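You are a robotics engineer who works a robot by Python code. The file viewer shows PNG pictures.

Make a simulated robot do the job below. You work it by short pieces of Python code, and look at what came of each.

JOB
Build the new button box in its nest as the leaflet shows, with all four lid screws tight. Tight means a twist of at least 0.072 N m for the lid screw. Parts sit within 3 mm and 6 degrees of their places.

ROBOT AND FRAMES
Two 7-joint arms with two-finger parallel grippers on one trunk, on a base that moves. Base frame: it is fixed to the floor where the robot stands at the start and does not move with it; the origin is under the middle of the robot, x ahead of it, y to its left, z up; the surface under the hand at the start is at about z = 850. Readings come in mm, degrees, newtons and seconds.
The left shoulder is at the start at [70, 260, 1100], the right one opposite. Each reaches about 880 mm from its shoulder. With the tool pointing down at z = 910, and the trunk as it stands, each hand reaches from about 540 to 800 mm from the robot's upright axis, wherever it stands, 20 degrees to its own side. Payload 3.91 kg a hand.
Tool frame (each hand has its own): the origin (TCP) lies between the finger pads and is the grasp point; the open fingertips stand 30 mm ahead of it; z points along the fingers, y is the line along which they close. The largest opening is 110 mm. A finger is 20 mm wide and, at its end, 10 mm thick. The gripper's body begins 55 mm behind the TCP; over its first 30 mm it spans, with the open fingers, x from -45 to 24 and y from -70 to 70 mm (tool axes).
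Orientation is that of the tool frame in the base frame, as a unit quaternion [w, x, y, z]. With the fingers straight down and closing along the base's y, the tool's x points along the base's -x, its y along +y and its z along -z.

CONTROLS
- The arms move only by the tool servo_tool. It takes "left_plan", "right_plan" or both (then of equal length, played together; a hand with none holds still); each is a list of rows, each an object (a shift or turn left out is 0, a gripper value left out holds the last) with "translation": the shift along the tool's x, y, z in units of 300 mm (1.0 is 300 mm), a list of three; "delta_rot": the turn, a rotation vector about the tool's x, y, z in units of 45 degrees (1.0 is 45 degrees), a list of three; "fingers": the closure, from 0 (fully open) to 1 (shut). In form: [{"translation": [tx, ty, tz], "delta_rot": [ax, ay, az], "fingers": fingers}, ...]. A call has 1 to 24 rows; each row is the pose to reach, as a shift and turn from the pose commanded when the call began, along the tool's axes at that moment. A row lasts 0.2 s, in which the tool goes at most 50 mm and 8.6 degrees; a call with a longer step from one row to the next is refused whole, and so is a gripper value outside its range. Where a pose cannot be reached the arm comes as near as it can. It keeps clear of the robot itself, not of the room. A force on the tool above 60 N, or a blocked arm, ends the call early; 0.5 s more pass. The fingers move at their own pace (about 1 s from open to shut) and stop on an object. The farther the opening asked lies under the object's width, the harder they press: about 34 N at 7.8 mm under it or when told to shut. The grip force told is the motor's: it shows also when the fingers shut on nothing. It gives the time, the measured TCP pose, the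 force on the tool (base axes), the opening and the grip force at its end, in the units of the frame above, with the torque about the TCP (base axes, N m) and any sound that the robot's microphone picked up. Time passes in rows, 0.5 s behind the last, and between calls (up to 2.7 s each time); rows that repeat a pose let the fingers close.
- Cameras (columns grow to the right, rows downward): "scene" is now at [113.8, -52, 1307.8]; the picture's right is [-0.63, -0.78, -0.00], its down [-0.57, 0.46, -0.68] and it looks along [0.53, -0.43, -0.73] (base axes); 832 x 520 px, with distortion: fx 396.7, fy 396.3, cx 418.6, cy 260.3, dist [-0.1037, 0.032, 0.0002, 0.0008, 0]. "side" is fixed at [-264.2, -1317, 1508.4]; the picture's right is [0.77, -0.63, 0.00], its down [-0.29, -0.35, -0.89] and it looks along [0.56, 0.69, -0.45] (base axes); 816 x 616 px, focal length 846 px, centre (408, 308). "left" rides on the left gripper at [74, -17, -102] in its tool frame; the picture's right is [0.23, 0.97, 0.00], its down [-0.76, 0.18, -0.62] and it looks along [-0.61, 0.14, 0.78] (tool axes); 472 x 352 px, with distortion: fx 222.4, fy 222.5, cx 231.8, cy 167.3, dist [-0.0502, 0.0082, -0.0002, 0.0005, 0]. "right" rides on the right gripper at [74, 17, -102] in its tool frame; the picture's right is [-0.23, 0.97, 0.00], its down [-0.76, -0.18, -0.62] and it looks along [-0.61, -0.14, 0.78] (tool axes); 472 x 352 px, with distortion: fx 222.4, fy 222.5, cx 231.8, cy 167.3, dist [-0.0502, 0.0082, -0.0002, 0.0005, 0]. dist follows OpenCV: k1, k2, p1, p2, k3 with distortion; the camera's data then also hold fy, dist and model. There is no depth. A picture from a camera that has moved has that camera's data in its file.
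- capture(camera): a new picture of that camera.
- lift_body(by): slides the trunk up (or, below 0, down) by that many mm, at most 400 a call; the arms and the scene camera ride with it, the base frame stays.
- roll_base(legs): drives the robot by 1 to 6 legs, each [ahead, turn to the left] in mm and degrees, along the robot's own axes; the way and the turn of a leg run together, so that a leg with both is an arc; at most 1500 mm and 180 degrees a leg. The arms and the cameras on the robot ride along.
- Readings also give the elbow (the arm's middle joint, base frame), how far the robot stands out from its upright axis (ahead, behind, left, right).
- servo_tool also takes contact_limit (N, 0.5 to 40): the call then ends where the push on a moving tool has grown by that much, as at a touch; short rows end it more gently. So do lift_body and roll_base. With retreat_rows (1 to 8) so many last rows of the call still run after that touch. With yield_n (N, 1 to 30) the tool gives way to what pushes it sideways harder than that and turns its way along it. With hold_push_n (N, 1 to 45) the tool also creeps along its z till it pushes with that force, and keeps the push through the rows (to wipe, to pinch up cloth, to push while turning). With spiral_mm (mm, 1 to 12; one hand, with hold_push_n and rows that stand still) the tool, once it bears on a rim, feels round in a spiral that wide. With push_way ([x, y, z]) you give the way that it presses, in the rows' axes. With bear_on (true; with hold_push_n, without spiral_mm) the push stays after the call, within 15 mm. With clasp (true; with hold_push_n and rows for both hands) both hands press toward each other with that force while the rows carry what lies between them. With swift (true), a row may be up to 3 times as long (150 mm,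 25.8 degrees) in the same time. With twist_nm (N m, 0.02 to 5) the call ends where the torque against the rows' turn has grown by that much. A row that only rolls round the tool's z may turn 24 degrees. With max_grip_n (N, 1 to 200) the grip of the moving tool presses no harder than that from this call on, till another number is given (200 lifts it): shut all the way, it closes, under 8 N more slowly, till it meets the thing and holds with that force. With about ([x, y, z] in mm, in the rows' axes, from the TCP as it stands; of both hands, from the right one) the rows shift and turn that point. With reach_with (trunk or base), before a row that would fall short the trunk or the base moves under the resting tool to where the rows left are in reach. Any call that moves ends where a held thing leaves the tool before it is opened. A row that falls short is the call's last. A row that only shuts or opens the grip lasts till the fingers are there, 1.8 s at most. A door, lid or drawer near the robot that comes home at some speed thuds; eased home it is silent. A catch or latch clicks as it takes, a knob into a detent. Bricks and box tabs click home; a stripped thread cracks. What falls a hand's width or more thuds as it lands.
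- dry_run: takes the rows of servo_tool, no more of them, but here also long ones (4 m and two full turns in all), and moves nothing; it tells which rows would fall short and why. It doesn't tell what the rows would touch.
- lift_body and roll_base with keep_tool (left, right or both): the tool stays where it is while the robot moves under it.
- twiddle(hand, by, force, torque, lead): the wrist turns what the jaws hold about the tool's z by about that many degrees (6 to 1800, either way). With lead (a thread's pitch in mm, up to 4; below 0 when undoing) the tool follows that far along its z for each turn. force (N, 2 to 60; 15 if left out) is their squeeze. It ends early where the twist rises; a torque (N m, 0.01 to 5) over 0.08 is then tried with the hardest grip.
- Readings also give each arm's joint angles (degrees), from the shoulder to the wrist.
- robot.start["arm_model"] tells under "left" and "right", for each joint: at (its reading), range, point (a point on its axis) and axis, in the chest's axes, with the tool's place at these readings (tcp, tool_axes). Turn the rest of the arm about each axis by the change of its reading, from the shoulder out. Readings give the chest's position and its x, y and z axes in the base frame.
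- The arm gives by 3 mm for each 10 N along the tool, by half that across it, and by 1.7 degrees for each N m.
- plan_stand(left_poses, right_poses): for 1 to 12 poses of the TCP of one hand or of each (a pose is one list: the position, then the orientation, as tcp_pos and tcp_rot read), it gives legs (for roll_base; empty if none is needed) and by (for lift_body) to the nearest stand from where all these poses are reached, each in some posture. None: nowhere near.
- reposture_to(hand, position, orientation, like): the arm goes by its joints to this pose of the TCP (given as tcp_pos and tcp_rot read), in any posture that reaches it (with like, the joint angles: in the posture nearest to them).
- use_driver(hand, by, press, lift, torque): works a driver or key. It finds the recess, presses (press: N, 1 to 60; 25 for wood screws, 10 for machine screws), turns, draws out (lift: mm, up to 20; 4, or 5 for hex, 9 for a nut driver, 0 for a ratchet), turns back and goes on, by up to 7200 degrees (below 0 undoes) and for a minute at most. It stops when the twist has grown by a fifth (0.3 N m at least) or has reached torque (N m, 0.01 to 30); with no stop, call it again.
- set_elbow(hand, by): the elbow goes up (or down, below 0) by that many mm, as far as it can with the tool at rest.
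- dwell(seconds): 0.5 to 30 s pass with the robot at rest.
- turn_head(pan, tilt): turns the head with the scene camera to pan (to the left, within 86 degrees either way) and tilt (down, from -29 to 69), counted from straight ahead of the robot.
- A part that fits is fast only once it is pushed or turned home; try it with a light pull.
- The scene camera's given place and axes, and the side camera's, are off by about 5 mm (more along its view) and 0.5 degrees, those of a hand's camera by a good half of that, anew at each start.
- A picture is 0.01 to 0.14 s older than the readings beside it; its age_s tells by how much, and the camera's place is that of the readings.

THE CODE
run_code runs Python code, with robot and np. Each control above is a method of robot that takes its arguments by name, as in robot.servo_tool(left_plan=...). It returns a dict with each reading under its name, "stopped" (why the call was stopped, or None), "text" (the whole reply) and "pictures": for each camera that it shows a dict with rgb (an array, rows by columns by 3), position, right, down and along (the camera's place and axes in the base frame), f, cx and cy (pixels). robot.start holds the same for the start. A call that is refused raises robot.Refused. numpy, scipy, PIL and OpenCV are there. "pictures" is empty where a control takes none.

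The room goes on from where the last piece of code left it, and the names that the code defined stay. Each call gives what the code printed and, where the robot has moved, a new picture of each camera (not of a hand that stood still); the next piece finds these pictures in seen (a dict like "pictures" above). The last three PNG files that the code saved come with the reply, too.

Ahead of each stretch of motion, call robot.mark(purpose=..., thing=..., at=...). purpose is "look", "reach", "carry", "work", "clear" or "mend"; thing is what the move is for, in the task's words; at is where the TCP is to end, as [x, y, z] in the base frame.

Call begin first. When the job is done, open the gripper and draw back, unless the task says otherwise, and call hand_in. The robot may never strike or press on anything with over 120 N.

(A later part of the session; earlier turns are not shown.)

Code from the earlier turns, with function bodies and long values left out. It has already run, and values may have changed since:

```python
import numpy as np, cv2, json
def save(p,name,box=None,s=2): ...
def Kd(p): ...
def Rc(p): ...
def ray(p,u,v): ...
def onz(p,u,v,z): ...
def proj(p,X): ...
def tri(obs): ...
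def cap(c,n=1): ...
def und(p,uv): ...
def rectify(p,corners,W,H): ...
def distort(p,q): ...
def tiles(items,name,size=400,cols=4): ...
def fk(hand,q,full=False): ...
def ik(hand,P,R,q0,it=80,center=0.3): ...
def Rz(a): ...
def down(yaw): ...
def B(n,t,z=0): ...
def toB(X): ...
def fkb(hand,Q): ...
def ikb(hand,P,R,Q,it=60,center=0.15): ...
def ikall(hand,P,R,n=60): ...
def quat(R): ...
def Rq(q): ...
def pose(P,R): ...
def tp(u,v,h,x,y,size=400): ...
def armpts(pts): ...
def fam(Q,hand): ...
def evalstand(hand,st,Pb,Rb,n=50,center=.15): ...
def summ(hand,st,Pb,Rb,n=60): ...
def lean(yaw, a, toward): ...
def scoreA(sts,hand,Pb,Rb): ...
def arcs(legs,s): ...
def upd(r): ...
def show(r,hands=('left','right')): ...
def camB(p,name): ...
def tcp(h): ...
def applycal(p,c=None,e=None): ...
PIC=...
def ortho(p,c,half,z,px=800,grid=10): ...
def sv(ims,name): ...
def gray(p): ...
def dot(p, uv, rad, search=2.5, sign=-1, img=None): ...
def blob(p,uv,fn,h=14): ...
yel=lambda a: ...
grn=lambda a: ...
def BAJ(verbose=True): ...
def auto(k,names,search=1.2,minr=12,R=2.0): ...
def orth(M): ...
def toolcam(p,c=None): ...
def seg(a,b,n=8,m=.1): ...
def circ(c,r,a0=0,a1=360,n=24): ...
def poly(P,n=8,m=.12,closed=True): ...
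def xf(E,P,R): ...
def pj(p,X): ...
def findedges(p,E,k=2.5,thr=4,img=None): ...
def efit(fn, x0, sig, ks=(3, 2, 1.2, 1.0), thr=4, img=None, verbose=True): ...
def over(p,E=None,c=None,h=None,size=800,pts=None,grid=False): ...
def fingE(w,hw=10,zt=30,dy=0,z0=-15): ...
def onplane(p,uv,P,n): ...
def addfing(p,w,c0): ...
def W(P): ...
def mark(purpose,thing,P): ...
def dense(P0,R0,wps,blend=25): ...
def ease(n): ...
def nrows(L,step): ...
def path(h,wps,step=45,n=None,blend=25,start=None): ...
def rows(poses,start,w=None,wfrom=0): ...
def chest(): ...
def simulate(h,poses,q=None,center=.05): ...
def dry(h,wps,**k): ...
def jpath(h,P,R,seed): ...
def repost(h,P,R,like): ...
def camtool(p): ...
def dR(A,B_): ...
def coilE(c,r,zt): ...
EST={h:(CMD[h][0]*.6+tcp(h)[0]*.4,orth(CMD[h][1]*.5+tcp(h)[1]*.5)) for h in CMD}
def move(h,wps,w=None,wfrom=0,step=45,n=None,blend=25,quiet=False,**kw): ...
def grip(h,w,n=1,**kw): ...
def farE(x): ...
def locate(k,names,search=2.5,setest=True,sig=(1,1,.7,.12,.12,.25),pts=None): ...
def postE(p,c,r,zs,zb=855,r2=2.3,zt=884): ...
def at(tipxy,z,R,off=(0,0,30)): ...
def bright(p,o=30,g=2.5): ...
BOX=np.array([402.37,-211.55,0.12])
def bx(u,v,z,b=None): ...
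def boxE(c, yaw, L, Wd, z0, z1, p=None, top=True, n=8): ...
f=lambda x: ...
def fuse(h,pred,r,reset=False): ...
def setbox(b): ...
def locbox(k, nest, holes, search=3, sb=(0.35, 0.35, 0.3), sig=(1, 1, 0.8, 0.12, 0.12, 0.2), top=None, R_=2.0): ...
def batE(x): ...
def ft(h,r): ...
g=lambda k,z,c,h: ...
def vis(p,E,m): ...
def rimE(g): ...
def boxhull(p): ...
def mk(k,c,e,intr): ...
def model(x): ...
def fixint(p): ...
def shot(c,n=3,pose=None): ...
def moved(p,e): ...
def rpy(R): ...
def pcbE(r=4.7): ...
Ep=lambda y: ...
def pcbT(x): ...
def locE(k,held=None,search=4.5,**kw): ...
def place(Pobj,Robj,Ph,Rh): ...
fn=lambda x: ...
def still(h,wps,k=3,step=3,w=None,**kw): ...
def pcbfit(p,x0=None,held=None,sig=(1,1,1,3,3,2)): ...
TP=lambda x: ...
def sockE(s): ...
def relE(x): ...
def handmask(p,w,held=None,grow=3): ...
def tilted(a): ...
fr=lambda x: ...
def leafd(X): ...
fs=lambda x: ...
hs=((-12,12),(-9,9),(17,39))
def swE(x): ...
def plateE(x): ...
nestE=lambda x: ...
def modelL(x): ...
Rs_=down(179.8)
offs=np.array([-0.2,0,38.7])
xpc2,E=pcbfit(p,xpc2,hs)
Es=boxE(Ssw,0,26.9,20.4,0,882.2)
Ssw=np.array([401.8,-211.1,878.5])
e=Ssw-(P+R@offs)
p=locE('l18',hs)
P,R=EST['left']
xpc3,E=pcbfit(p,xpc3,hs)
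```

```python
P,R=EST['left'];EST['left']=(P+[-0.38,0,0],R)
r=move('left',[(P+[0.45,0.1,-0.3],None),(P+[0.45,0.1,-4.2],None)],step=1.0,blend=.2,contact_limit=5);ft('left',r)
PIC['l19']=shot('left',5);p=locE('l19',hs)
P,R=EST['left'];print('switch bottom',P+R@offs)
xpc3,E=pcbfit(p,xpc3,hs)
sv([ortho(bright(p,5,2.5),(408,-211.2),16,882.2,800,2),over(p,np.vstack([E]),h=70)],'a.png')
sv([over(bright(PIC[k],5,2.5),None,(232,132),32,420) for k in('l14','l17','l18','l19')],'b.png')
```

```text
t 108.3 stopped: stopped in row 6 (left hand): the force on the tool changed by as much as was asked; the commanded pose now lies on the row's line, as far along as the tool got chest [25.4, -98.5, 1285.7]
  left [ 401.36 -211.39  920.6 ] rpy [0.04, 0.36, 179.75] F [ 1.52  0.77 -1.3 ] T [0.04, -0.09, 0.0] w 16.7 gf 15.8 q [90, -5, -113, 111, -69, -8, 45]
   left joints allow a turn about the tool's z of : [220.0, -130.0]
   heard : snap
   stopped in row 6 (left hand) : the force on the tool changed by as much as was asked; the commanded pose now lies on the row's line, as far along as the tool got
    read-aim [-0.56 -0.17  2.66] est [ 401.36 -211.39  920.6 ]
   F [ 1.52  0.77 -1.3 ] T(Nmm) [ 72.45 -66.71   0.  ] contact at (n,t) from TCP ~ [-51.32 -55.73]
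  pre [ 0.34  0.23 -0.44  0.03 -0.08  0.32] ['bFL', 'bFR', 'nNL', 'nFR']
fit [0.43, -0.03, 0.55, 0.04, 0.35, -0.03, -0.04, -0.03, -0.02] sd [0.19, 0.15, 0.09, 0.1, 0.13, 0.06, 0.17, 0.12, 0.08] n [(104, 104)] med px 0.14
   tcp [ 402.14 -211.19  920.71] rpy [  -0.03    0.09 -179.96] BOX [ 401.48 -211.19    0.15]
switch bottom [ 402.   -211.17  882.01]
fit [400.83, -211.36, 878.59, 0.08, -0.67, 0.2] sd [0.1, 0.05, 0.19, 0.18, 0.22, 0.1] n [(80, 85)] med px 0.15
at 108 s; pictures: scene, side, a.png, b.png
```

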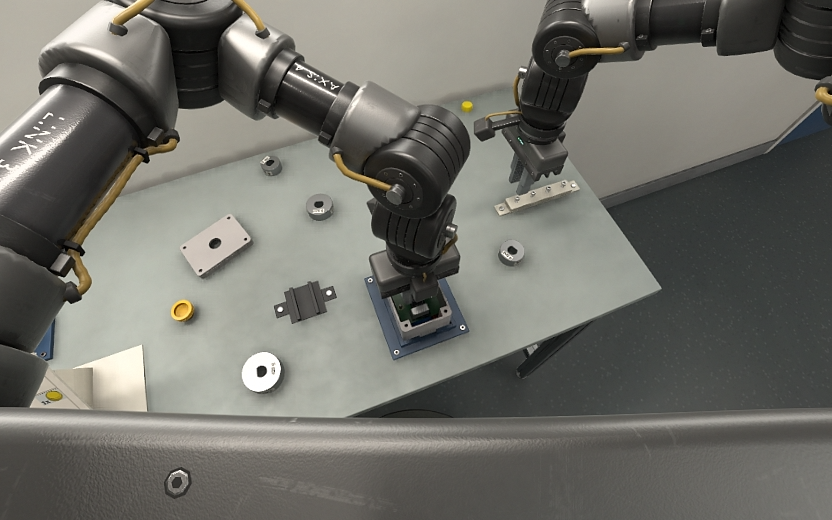

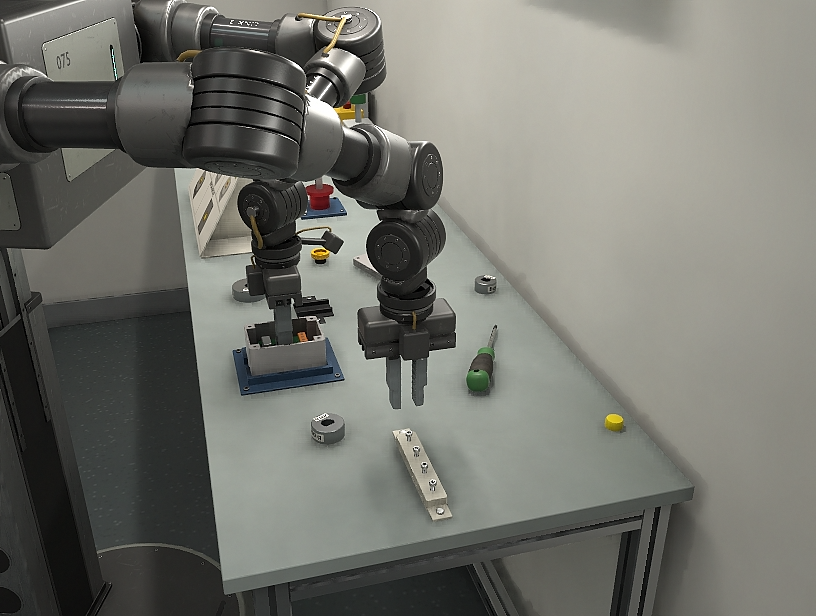

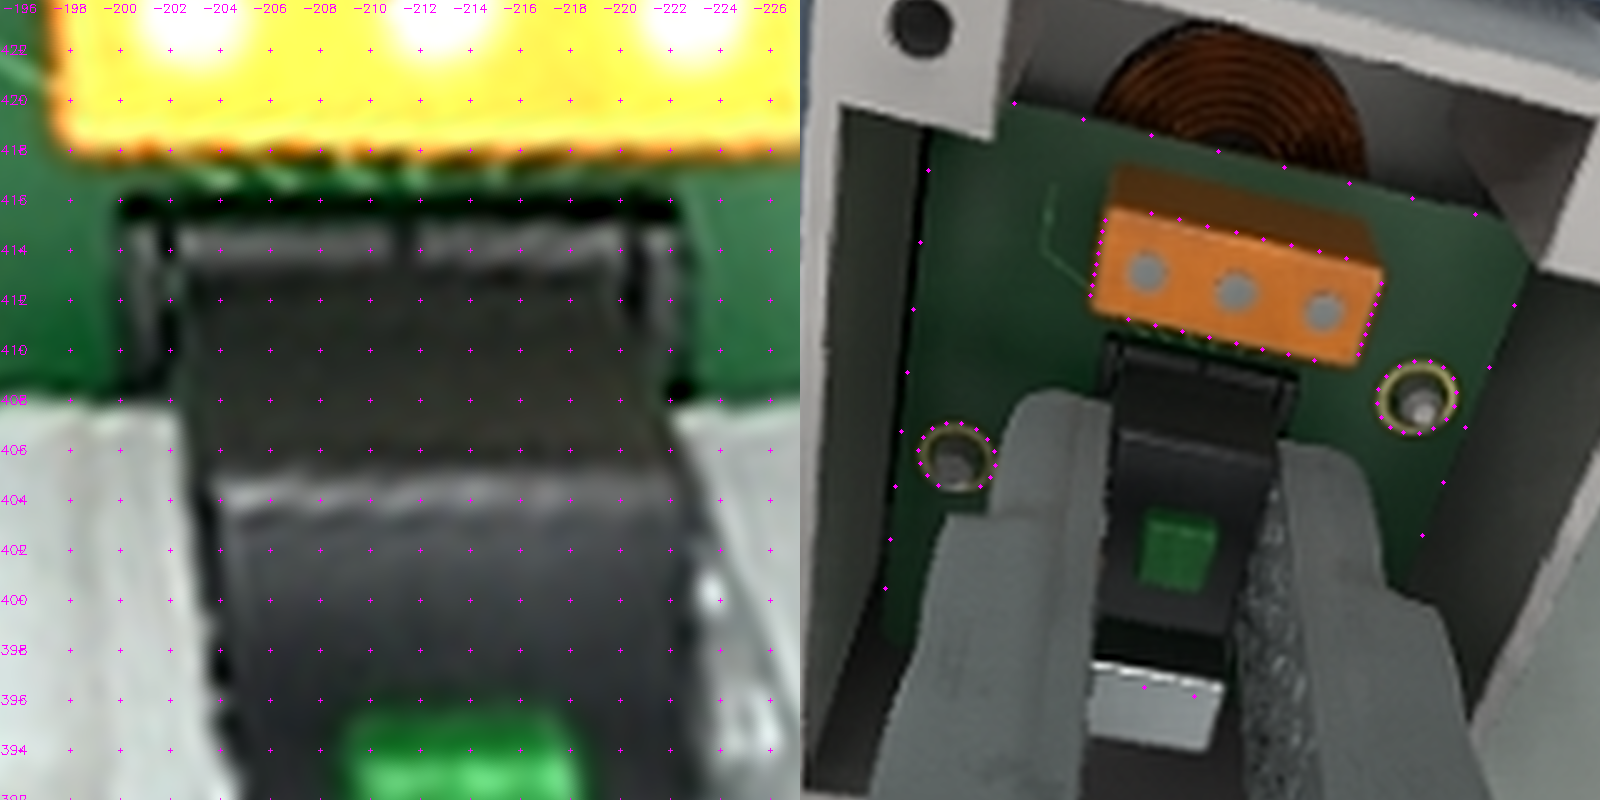

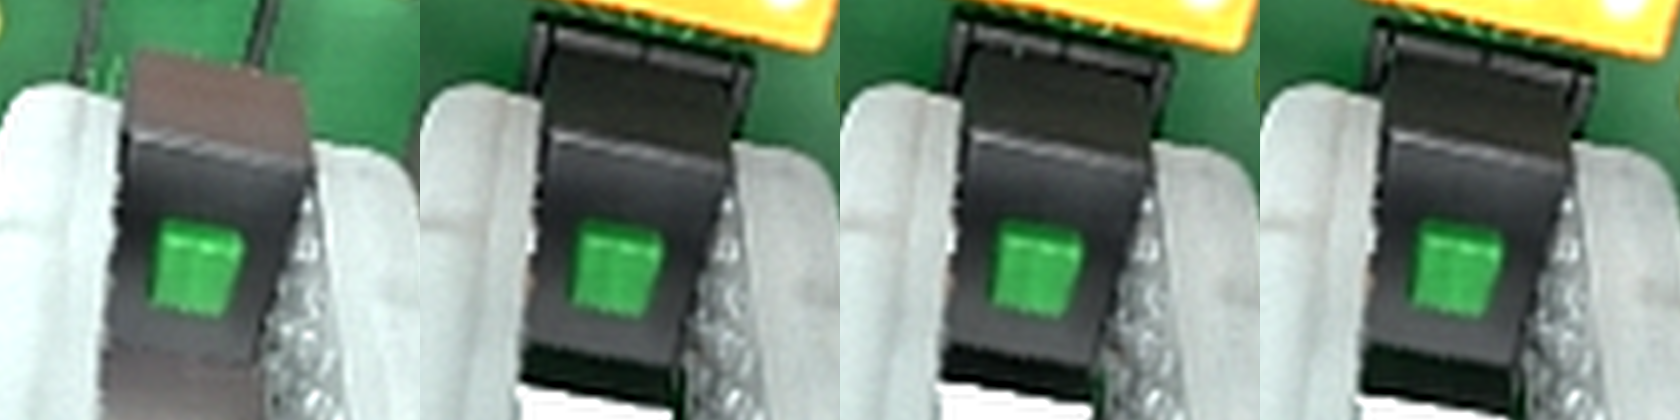

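```python
P,R=EST['left'];EST['left']=(P+[-0.25,0,0.3],R)
mark('work','switch block',P+[0,0,-1])
r=move('left',[(P+[0.4,0.05,-4.5],None)],step=1.3);ft('left',r);cmd=EST['left']
PIC['l20']=shot('left',5,pose=(P+[.3,0,-.8],R));p=locE('l20',hs);xpc3,E=pcbfit(p,xpc3,hs);Pp_=EST['left'][0];EST['left']=cmd
r=move('left',[((cmd[0][0],cmd[0][1],Pp_[2]+1.8),None)],step=2.5)
PIC['l21']=shot('left',5);p=locE('l21',hs);xpc4,E=pcbfit(p,xpc3+[0,0,1,0,0,0],hs)
print('tcp-pcb',Pp_-xpc3[:3],EST['left'][0]-xpc4[:3])
sv([over(bright(PIC[k],5,2),None,(232,125),55,560) for k in('l19','l20','l21')],'b.png')
```

```text
t 109.4 stopped: None chest [24.9, -98.0, 1285.9]
  left [ 401.48 -211.66  920.4 ] rpy [-0.16, 0.2, 179.75] F [ 0.31  2.31 11.5 ] T [0.1, -0.03, 0.01] w 16.7 gf 16.6 q [90, -5, -113, 111, -69, -8, 45]
   left joints allow a turn about the tool's z of : [220.0, -130.0]
    read-aim [-1.06 -0.52  4.19] est [ 402.54 -211.14  916.21]
   F [ 0.31  2.31 11.5 ] T(Nmm) [103.69  12.18  10.  ] contact at (n,t) from TCP ~ [-1.06  9.02]
  pre [-0.68 -0.13 -0.    0.01 -0.15  0.12] ['bFL', 'bFR', 'nNL', 'nFR']
fit [0.48, 0.0, 0.57, 0.1, 0.26, -0.1, 0.07, 0.04, 0.03] sd [0.18, 0.18, 0.09, 0.12, 0.12, 0.06, 0.17, 0.14, 0.08] n [(104, 104)] med px 0.14
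   tcp [ 402.24 -211.32  920.47] rpy [  -0.13   -0.02 -179.95] BOX [ 401.54 -211.15    0.17]
fit [400.87, -211.37, 878.4, 0.33, -0.58, 0.22] sd [0.1, 0.05, 0.19, 0.18, 0.23, 0.1] n [(80, 85)] med px 0.16
t 110.3 stopped: None chest [25.4, -98.6, 1285.6]
  left [ 401.44 -211.57  921.8 ] rpy [-0.05, 0.22, 179.75] F [ 0.14  0.17 -0.2 ] T [-0.02, -0.02, 0.01] w 16.7 gf 16.7 q [90, -5, -113, 111, -69, -8, 45]
   left joints allow a turn about the tool's z of : [220.0, -130.0]
    read-aim [-1.1  -0.43 -0.47] est [ 402.32 -211.22  922.18]
  pre [-0.38 -0.17 -0.6   0.02 -0.14 -0.02] ['bFL', 'bFR', 'nNL', 'nFR']
fit [0.56, -0.15, 0.55, 0.05, 0.28, 0.04, 0.02, -0.1, -0.03] sd [0.2, 0.17, 0.1, 0.11, 0.13, 0.07, 0.18, 0.13, 0.08] n [(103, 103)] med px 0.14
   tcp [ 402.49 -211.54  922.13] rpy [  -0.09   -0.03 -180.  ] BOX [ 401.56 -211.25    0.14]
fit [401.14, -211.64, 880.16, 0.11, -0.54, 0.19] sd [0.09, 0.05, 0.18, 0.16, 0.21, 0.09] n [(83, 87)] med px 0.15
tcp-pcb [ 1.38  0.05 42.07] [ 1.35  0.1  41.97]
at 110 s; pictures: scene, side, b.png
```

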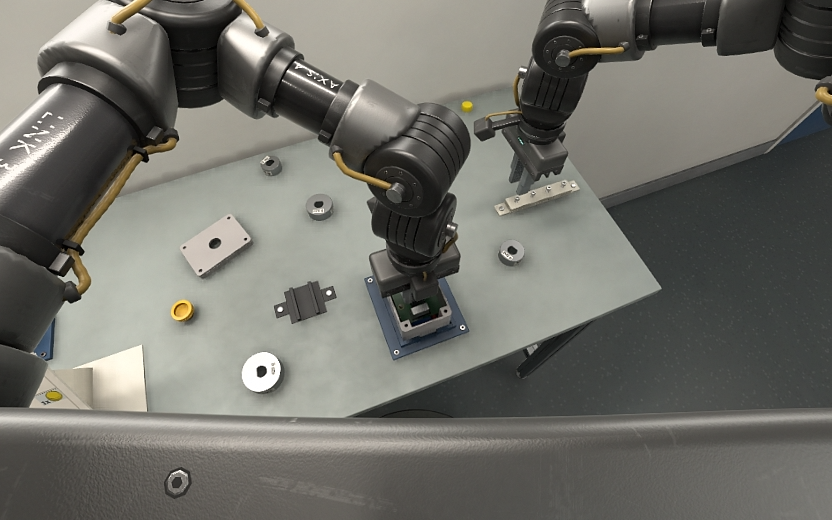

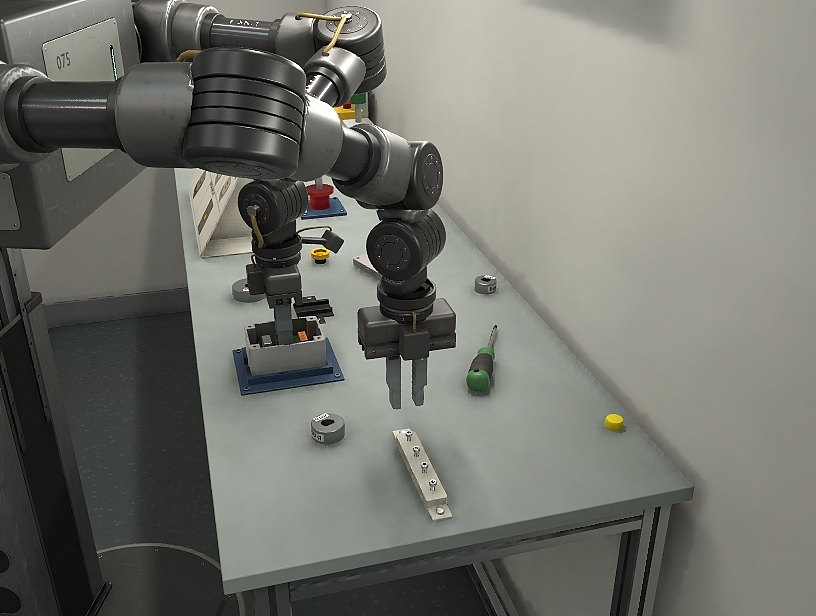

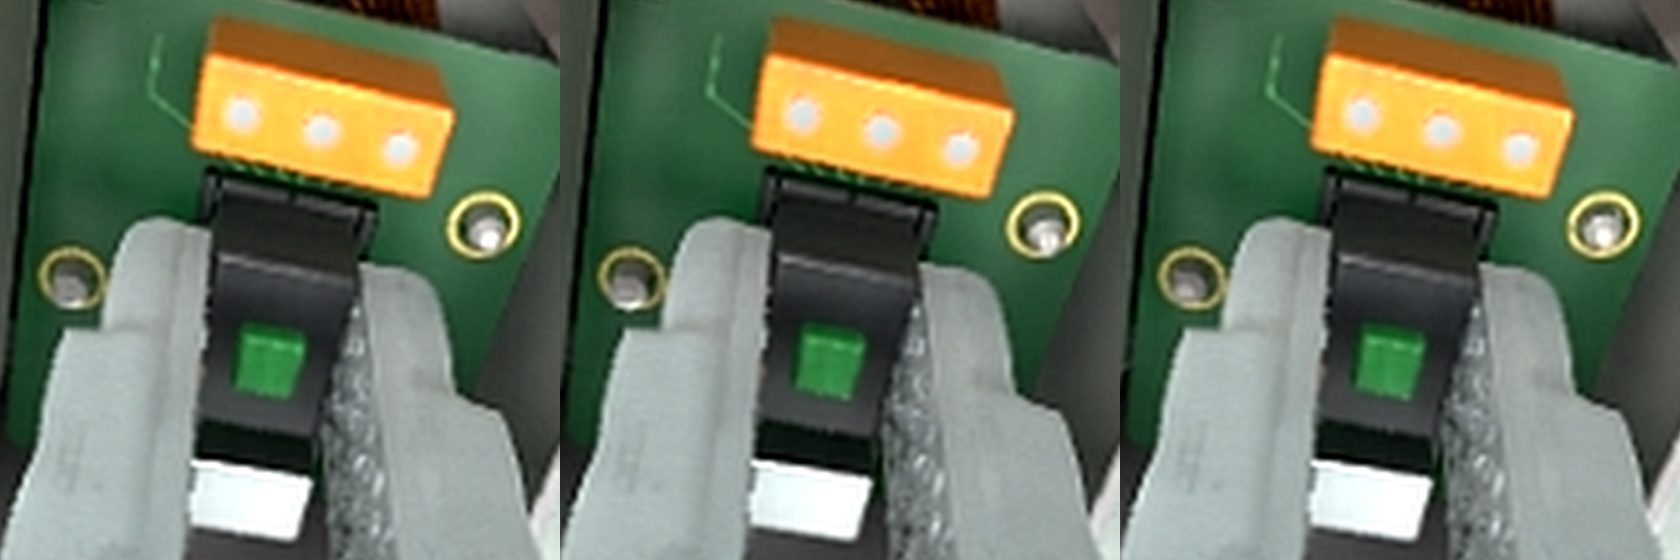

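```python
P,R=EST['left']
mark('clear','switch block',P+[0,0,22])
r=move('left',[(P+[0.35,0.2,-1.9],None)],n=2,quiet=True)
grip('left',25)
C=bx(0.7,1,0)
mark('reach','relay',(C[0],C[1],929))
move('left',[(P+[0.3,0.2,20],None),((C[0],C[1],944),down(135)),((C[0],C[1],939),down(90))],w=42,wfrom=3,blend=8)
PIC['l22']=shot('left',5);p=locE('l22')
xpc5,E=pcbfit(p,xpc3+[.6,0,0,0,0,0]);Pp,Rp_=TP(xpc5)
sv([over(p,np.vstack([E,xf(boxE((-25.6,2),90,25.3,11.4,0,16),Pp,Rp_),xf(boxE((0,0),0,23.5,17.6,0,18.5),Pp,Rp_)]),h=70),over(shot('side',5),None,(285,335),28,800,pts=[Pp+Rp_@np.array([-25.6+a,2+b,16]) for a in(-5.7,5.7) for b in(-12.6,12.6)]+[Pp+Rp_@np.array([a,b,18.5]) for a in(-11.7,11.7) for b in(-8.8,8.8)])],'a.png')
```

```text
t 111.8 stopped: None chest [25.2, -98.6, 1285.7]
  left [ 402.03 -211.42  920.2 ] rpy [-0.05, 0.22, 179.75] F [-0.28 -0.12  0.1 ] T [-0.01, 0.01, -0.01] w 25.1 gf 0.1 q [90, -5, -113, 111, -69, -8, 45]
   left_mean force : [0.18, 0.05, -0.26]
   right_mean force : [0.07, 0.1, 0.37]
   left joints allow a turn about the tool's z of : [220.0, -130.0]
t 115.1 stopped: None chest [24.0, -98.3, 1287.2]
  left [ 402.34 -210.63  939.6 ] rpy [-0.25, 0.03, 89.99] F [ 1.22  0.2  -0.4 ] T [-0.02, 0.02, 0.01] w 42.0 gf 0.1 q [96, -6, -117, 114, -62, -5, -42]
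   left joints allow a turn about the tool's z of : [130.0, -210.0]
    read-aim [ 0.08 -0.39  0.6 ] est [ 402.28 -210.32  939.12]
  pre [-0.77 -0.84 -1.14  0.03 -0.05  0.23] ['bFR', 'bNR', 'nNR']
fit [0.4, -0.2, 0.35, -0.03, -0.05, -0.29, 0.25, 0.26, -0.18] sd [0.23, 0.15, 0.09, 0.09, 0.11, 0.07, 0.16, 0.12, 0.08] n [(103, 108)] med px 0.2
   tcp [ 401.9  -211.36  938.33] rpy [-0.15  0.01 89.94] BOX [ 401.81 -210.99   -0.03]
fit [401.46, -211.3, 879.32, -1.22, 0.64, -0.09] sd [0.06, 0.19, 0.38, 0.31, 0.55, 0.15] n [(53, 54)] med px 0.11
at 115 s; pictures: scene, left, side, a.png
```

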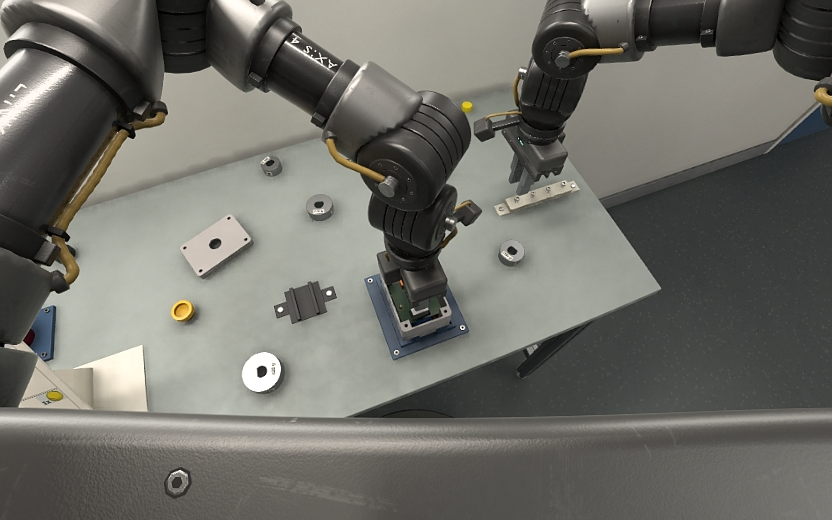

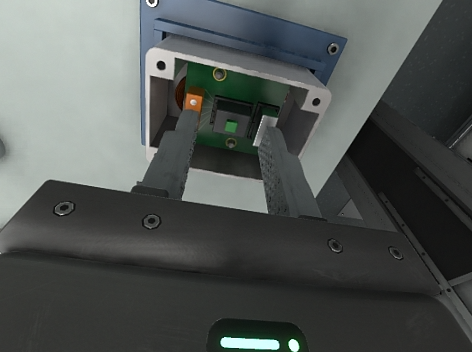

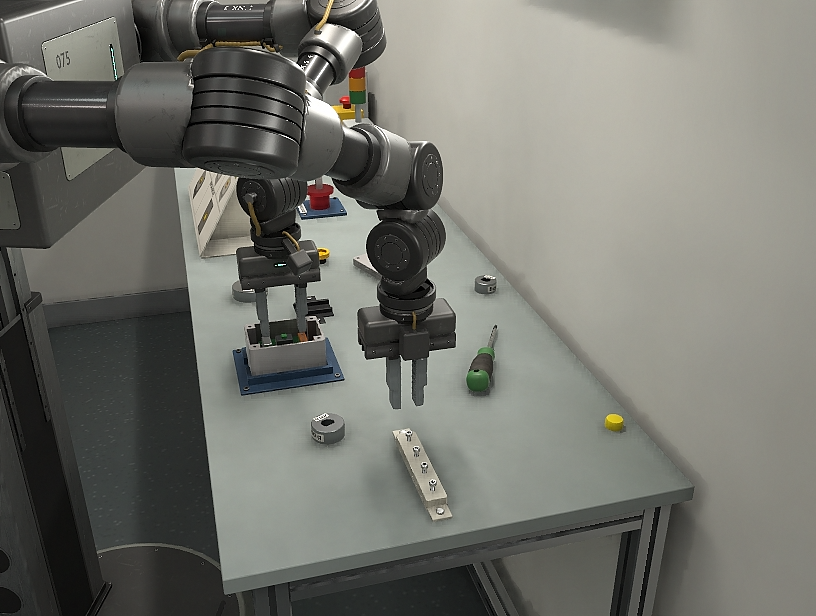

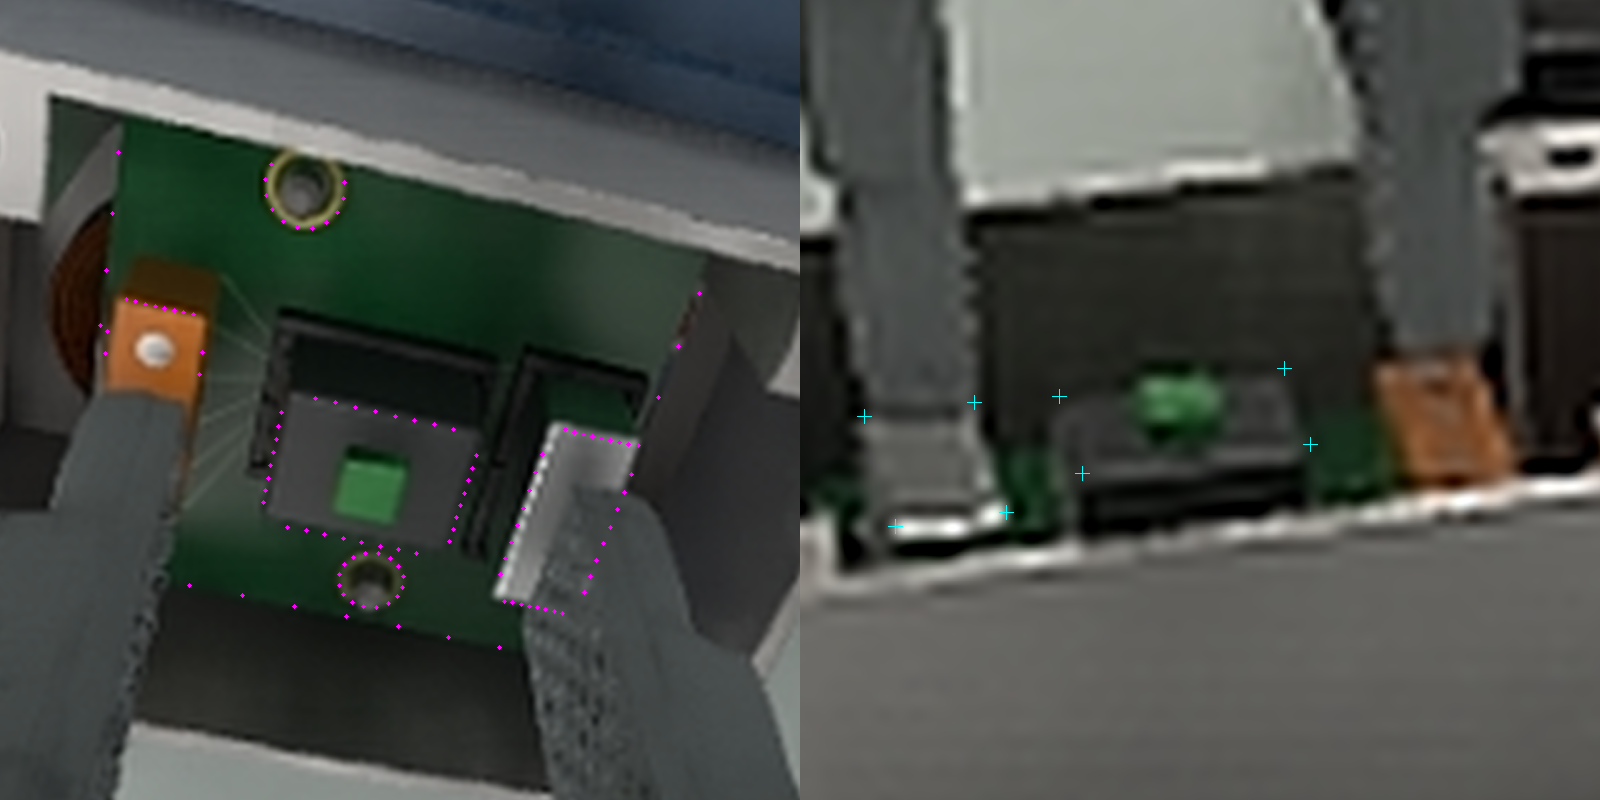

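```python
P,R=EST['left']
mark('work','relay',(402.0,-210.6,924))
r=move('left',[((402.0,-210.6,930),down(90)),((402.0,-210.6,915.5),None)],step=2.5,blend=2);ft('left',r);cmd=EST['left']
PIC['l23']=shot('left',5);p=locE('l23');xpc6,E=pcbfit(p,xpc5);EST['left']=cmd
sv([over(bright(PIC[k],5,2),None,(232,120),60,700) for k in('l22','l23')],'b.png')
```

```text
t 117.4 stopped: None chest [22.3, -97.3, 1287.8]
  left [ 401.   -208.27  925.1 ] rpy [-0.25, 0.03, 90.14] F [ 0.38 -0.38 29.3 ] T [0.15, -0.03, -0.01] w 42.5 gf 0.5 q [95, -6, -118, 112, -62, -6, -43]
   left joints allow a turn about the tool's z of : [130.0, -220.0]
   heard : snap
    read-aim [-1.    2.33  9.6 ] est [ 402.  -210.6  915.5]
   F [ 0.38 -0.38 29.3 ] T(Nmm) [149.58  32.04 -10.  ] contact at (n,t) from TCP ~ [-1.09  5.11]
  pre [ 0.54 -1.32  0.85  0.01 -0.03  0.09] ['bFR', 'bNR', 'nNR']
fit [0.37, -0.14, 0.22, -0.03, -0.02, -0.37, 0.02, 0.02, 0.02] sd [0.19, 0.17, 0.08, 0.09, 0.1, 0.11, 0.14, 0.17, 0.12] n [(98, 105)] med px 0.17
   tcp [ 401.9  -209.73  926.16] rpy [-0.31  0.06 89.87] BOX [ 401.83 -210.97   -0.02]
fit [401.5, -211.45, 879.35, -0.5, -1.4, -0.19] sd [0.05, 0.18, 0.32, 0.23, 0.49, 0.13] n [(49, 50)] med px 0.12
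at 117 s; pictures: scene, left, side, b.png
```

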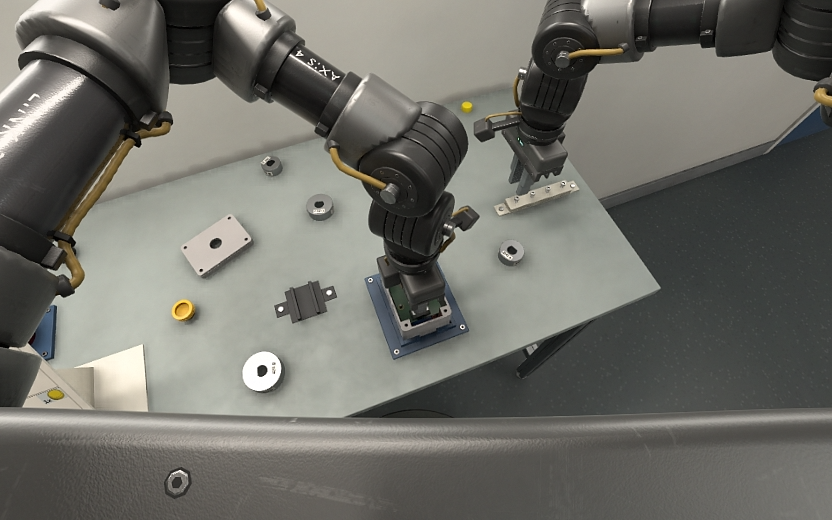

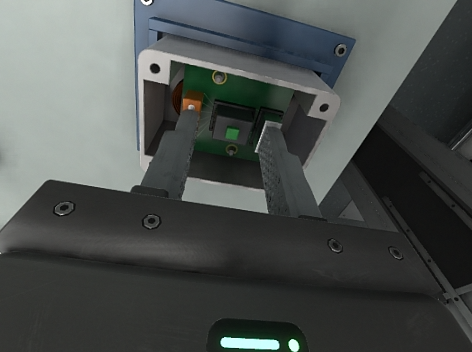

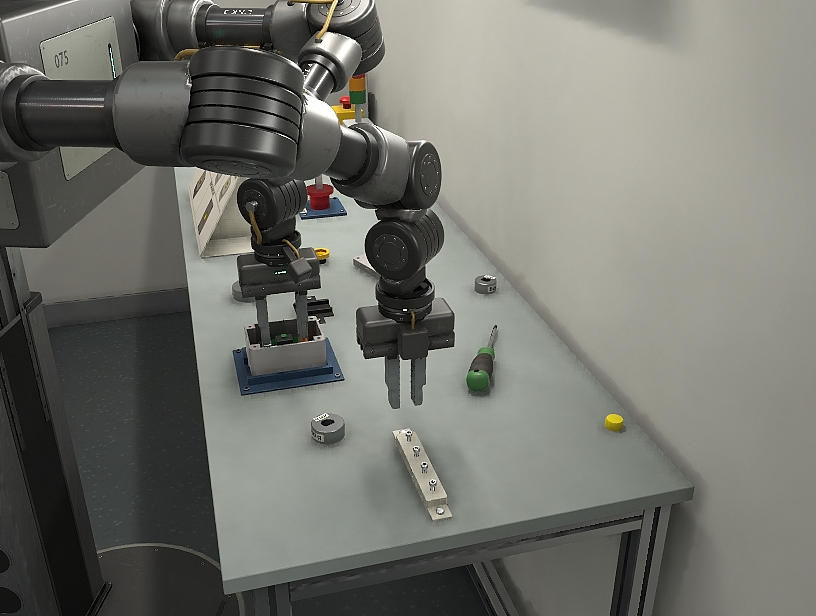

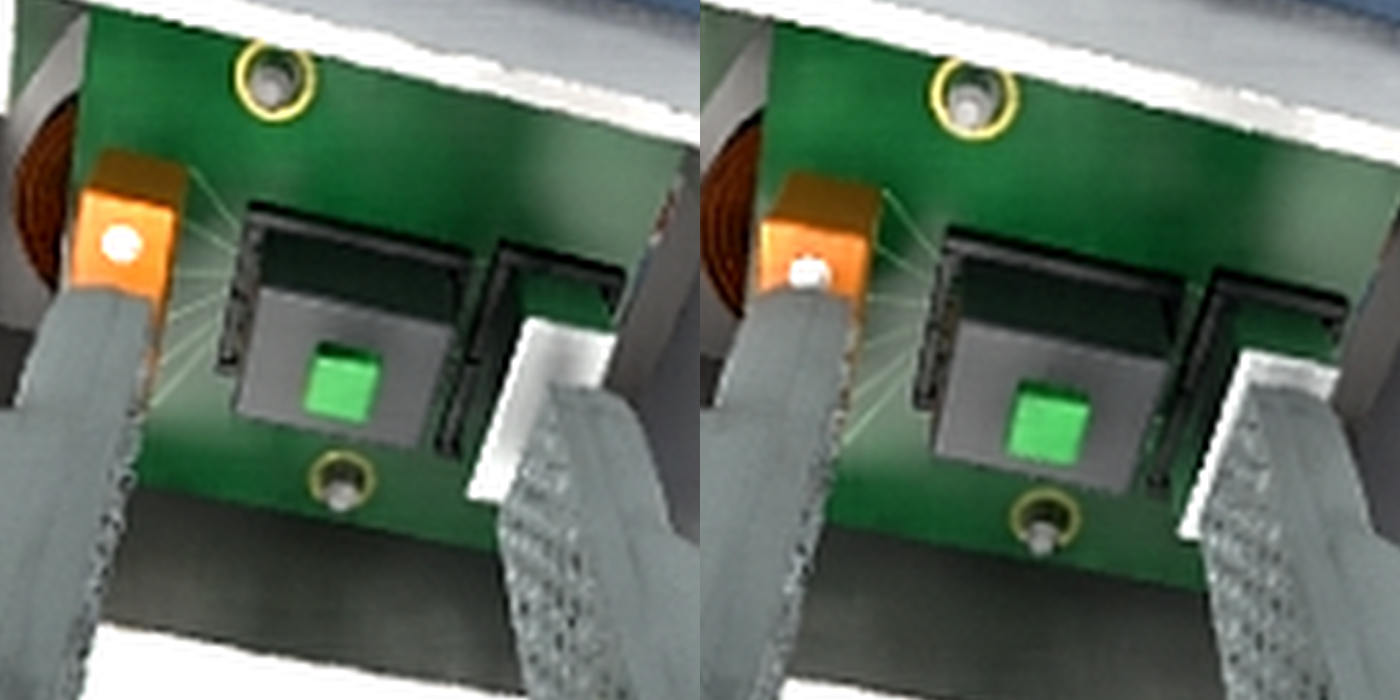

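```python
mark('clear','relay',(402,-211,939))
r=move('left',[((402.0,-211.2,938.5),None)],step=8)
PIC['l24']=shot('left',5);p=locE('l24');xpc7,E=pcbfit(p,xpc5)
for k,xx in(('l22',xpc5),('l23',xpc6),('l24',xpc7)):
    Pp,Rp_=TP(xx);p=PIC[k]
    f=lambda x:[(p,xf(np.vstack([seg([-30,x[0],16],[-21,x[0],16]),seg([x[1],-9,16],[x[1],13,16]),seg([-9,x[2],18],[9,x[2],18])]),Pp,Rp_))]
    print(k);efit(f,[-10.6,-20,-8.8],[2,2,2],ks=(1.5,1))
sv([over(bright(PIC[k],5,1.6),None,(250,118),32,700) for k in('l22','l24')],'b.png')
Sd=shot('side',5);Pp,Rp_=TP(xpc5)
sv([over(Sd,None,(285,335),28,800,pts=[Pp+Rp_@np.array([-25.6+a,2+b,16]) for a in(-5.7,5.7) for b in(-12.6,12.6)]),over(shot('scene',5),None,(418,310),28,800)],'a.png')
```

```text
t 118.5 stopped: None chest [23.3, -98.5, 1287.4]
  left [ 404.01 -209.7   938.1 ] rpy [-0.16, -0.03, 90.14] F [-0.02 -0.45  0.4 ] T [0.01, 0.0, -0.05] w 42.0 gf 0.1 q [96, -6, -116, 114, -63, -5, -42]
   left joints allow a turn about the tool's z of : [130.0, -210.0]
    read-aim [ 2.01  1.5  -0.4 ] est [ 402.4  -210.9   938.42]
  pre [ 0.07  1.07 -0.22  0.02 -0.05  0.3 ] ['bFR', 'bNR', 'nNR']
fit [0.47, 0.2, 0.56, 0.02, 0.03, -0.16, 0.02, 0.61, 0.18] sd [0.21, 0.21, 0.1, 0.09, 0.1, 0.12, 0.15, 0.19, 0.13] n [(103, 104)] med px 0.19
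   tcp [ 402.93 -209.63  938.76] rpy [-0.05 -0.05 90.17] BOX [ 401.86 -210.36    0.16]
fit [401.44, -210.54, 879.03, -1.01, 0.79, 0.14] sd [0.06, 0.21, 0.4, 0.27, 0.46, 0.15] n [(52, 54)] med px 0.16
l22
fit [-11.4, -19.85, -8.95] sd [0.08, 0.08, 0.09] n [(24, 24)] med px 0.1
l23
fit [-11.22, -19.21, -8.63] sd [0.09, 0.08, 0.08] n [(24, 24)] med px 0.05
l24
fit [-11.65, -19.61, -8.92] sd [0.09, 0.08, 0.09] n [(24, 24)] med px 0.07
at 119 s; pictures: scene, left, side, b.png, a.png
```

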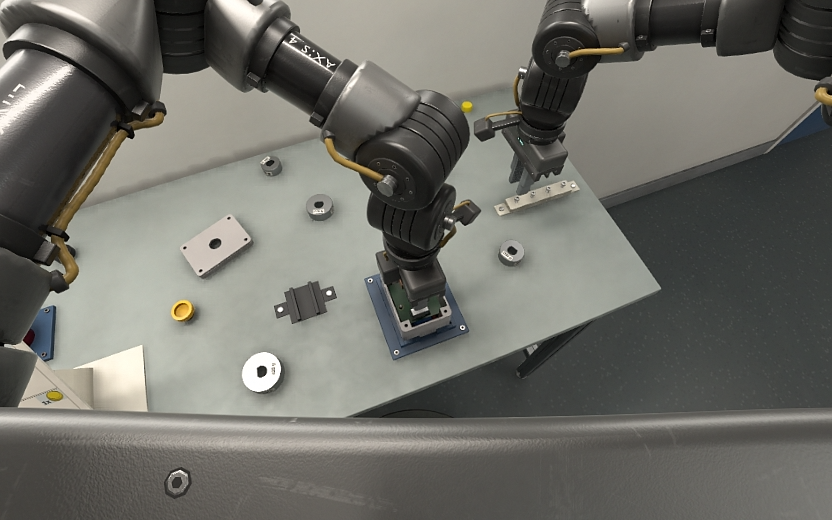

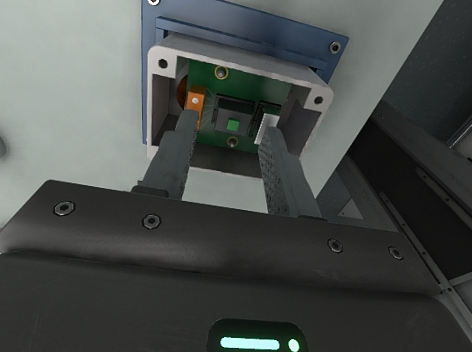

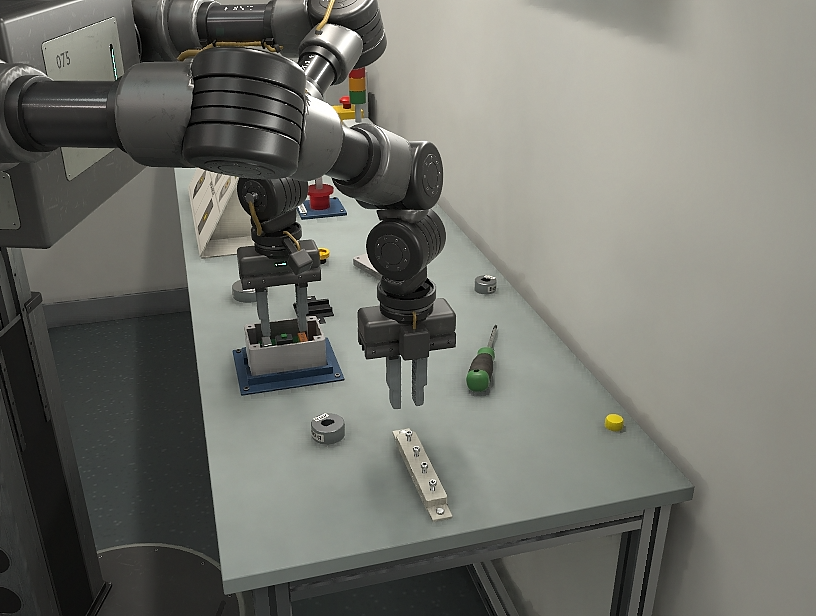

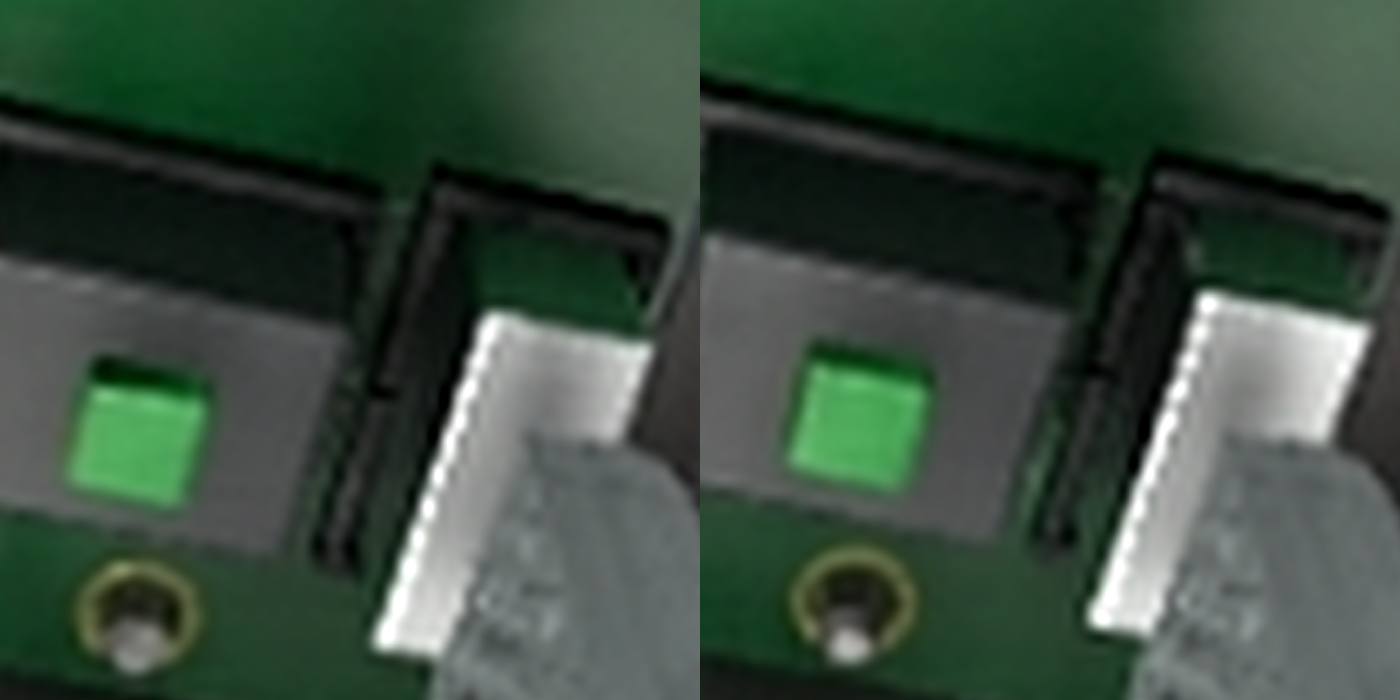

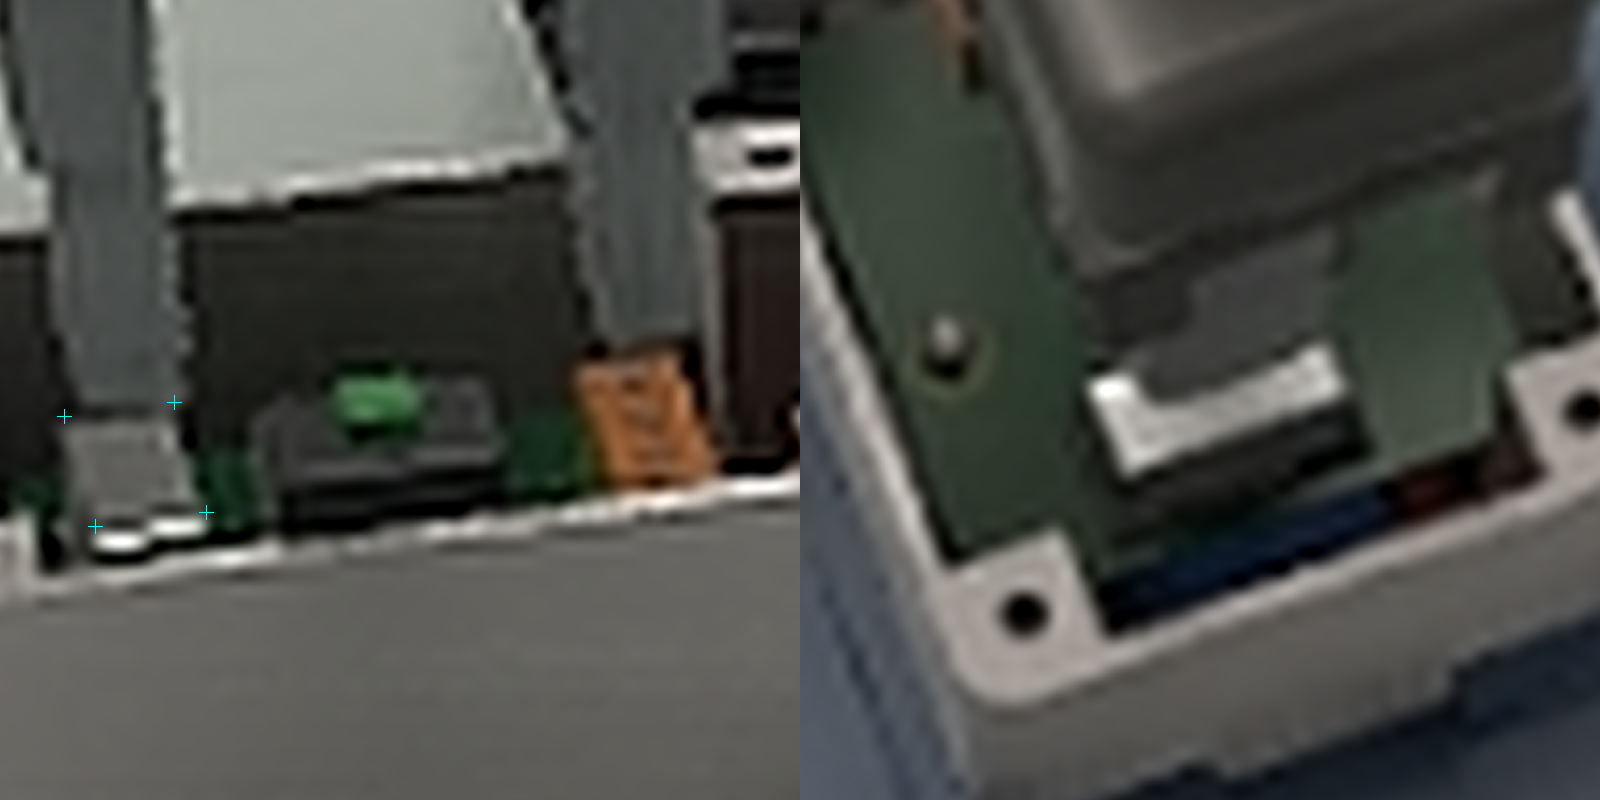

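```python
Rq_=lean(90+BOX[2],3,0);offf=np.array([0,52,30.]);Tf=bx(-37.9,0,0)
print(Rq_@offf)
mark('reach','battery',at(Tf,871,Rq_,offf))
move('left',[(at(Tf,918,Rq_,offf),Rq_)],w=104,n=5,quiet=True)
move('left',[(at(Tf,884,Rq_,offf),None)],step=10)
PIC['l25']=shot('left',5);p=locE('l25');xpc8,E=pcbfit(p,xpc7);P,R=EST['left']
offf[1]=p['w']/2;print('pad edge',P+R@offf,'pcb edge',xpc8[0]-36,'wall',BOX[0]-52)
sv([over(p,np.vstack([E,p['E']]))],'a.png')
```

```text
[-53.5   -0.14 -27.24]
t 121.3 stopped: None chest [24.6, -99.9, 1285.5]
  left [ 417.15 -210.11  913.1 ] rpy [3.11, 0.15, 89.89] F [ 0.51  0.33 -0.5 ] T [-0.02, -0.02, 0.01] w 103.5 gf 0.0 q [93, -4, -119, 109, -59, -4, -49]
   left joints allow a turn about the tool's z of : [130.0, -220.0]
    read-aim [-0.3   0.21  1.86] est [ 417.4  -210.28  911.61]
  pre [-1.28  0.13 -0.28 -0.19 -0.   -0.09] ['bFL', 'bFR', 'bNR', 'bNL', 'nNR', 'nFL', 'nFR']
fit [0.08, -0.24, -0.03, -0.01, 0.08, -0.1, -0.09, -0.44, -0.21] sd [0.12, 0.09, 0.07, 0.06, 0.08, 0.05, 0.11, 0.1, 0.07] n [(133, 143)] med px 0.14
   tcp [ 416.19 -210.38  911.3 ] rpy [ 3.07  0.17 89.89] BOX [ 401.77 -210.8    -0.05]
fit [401.4, -210.78, 878.42, -0.55, 0.13, 0.1] sd [0.06, 0.17, 0.25, 0.19, 0.24, 0.12] n [(71, 81)] med px 0.2
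pad edge [ 362.91 -210.37  884.11] pcb edge 365.39697242075863 wall 349.7682748884282
at 121 s; pictures: scene, left, side, a.png
```

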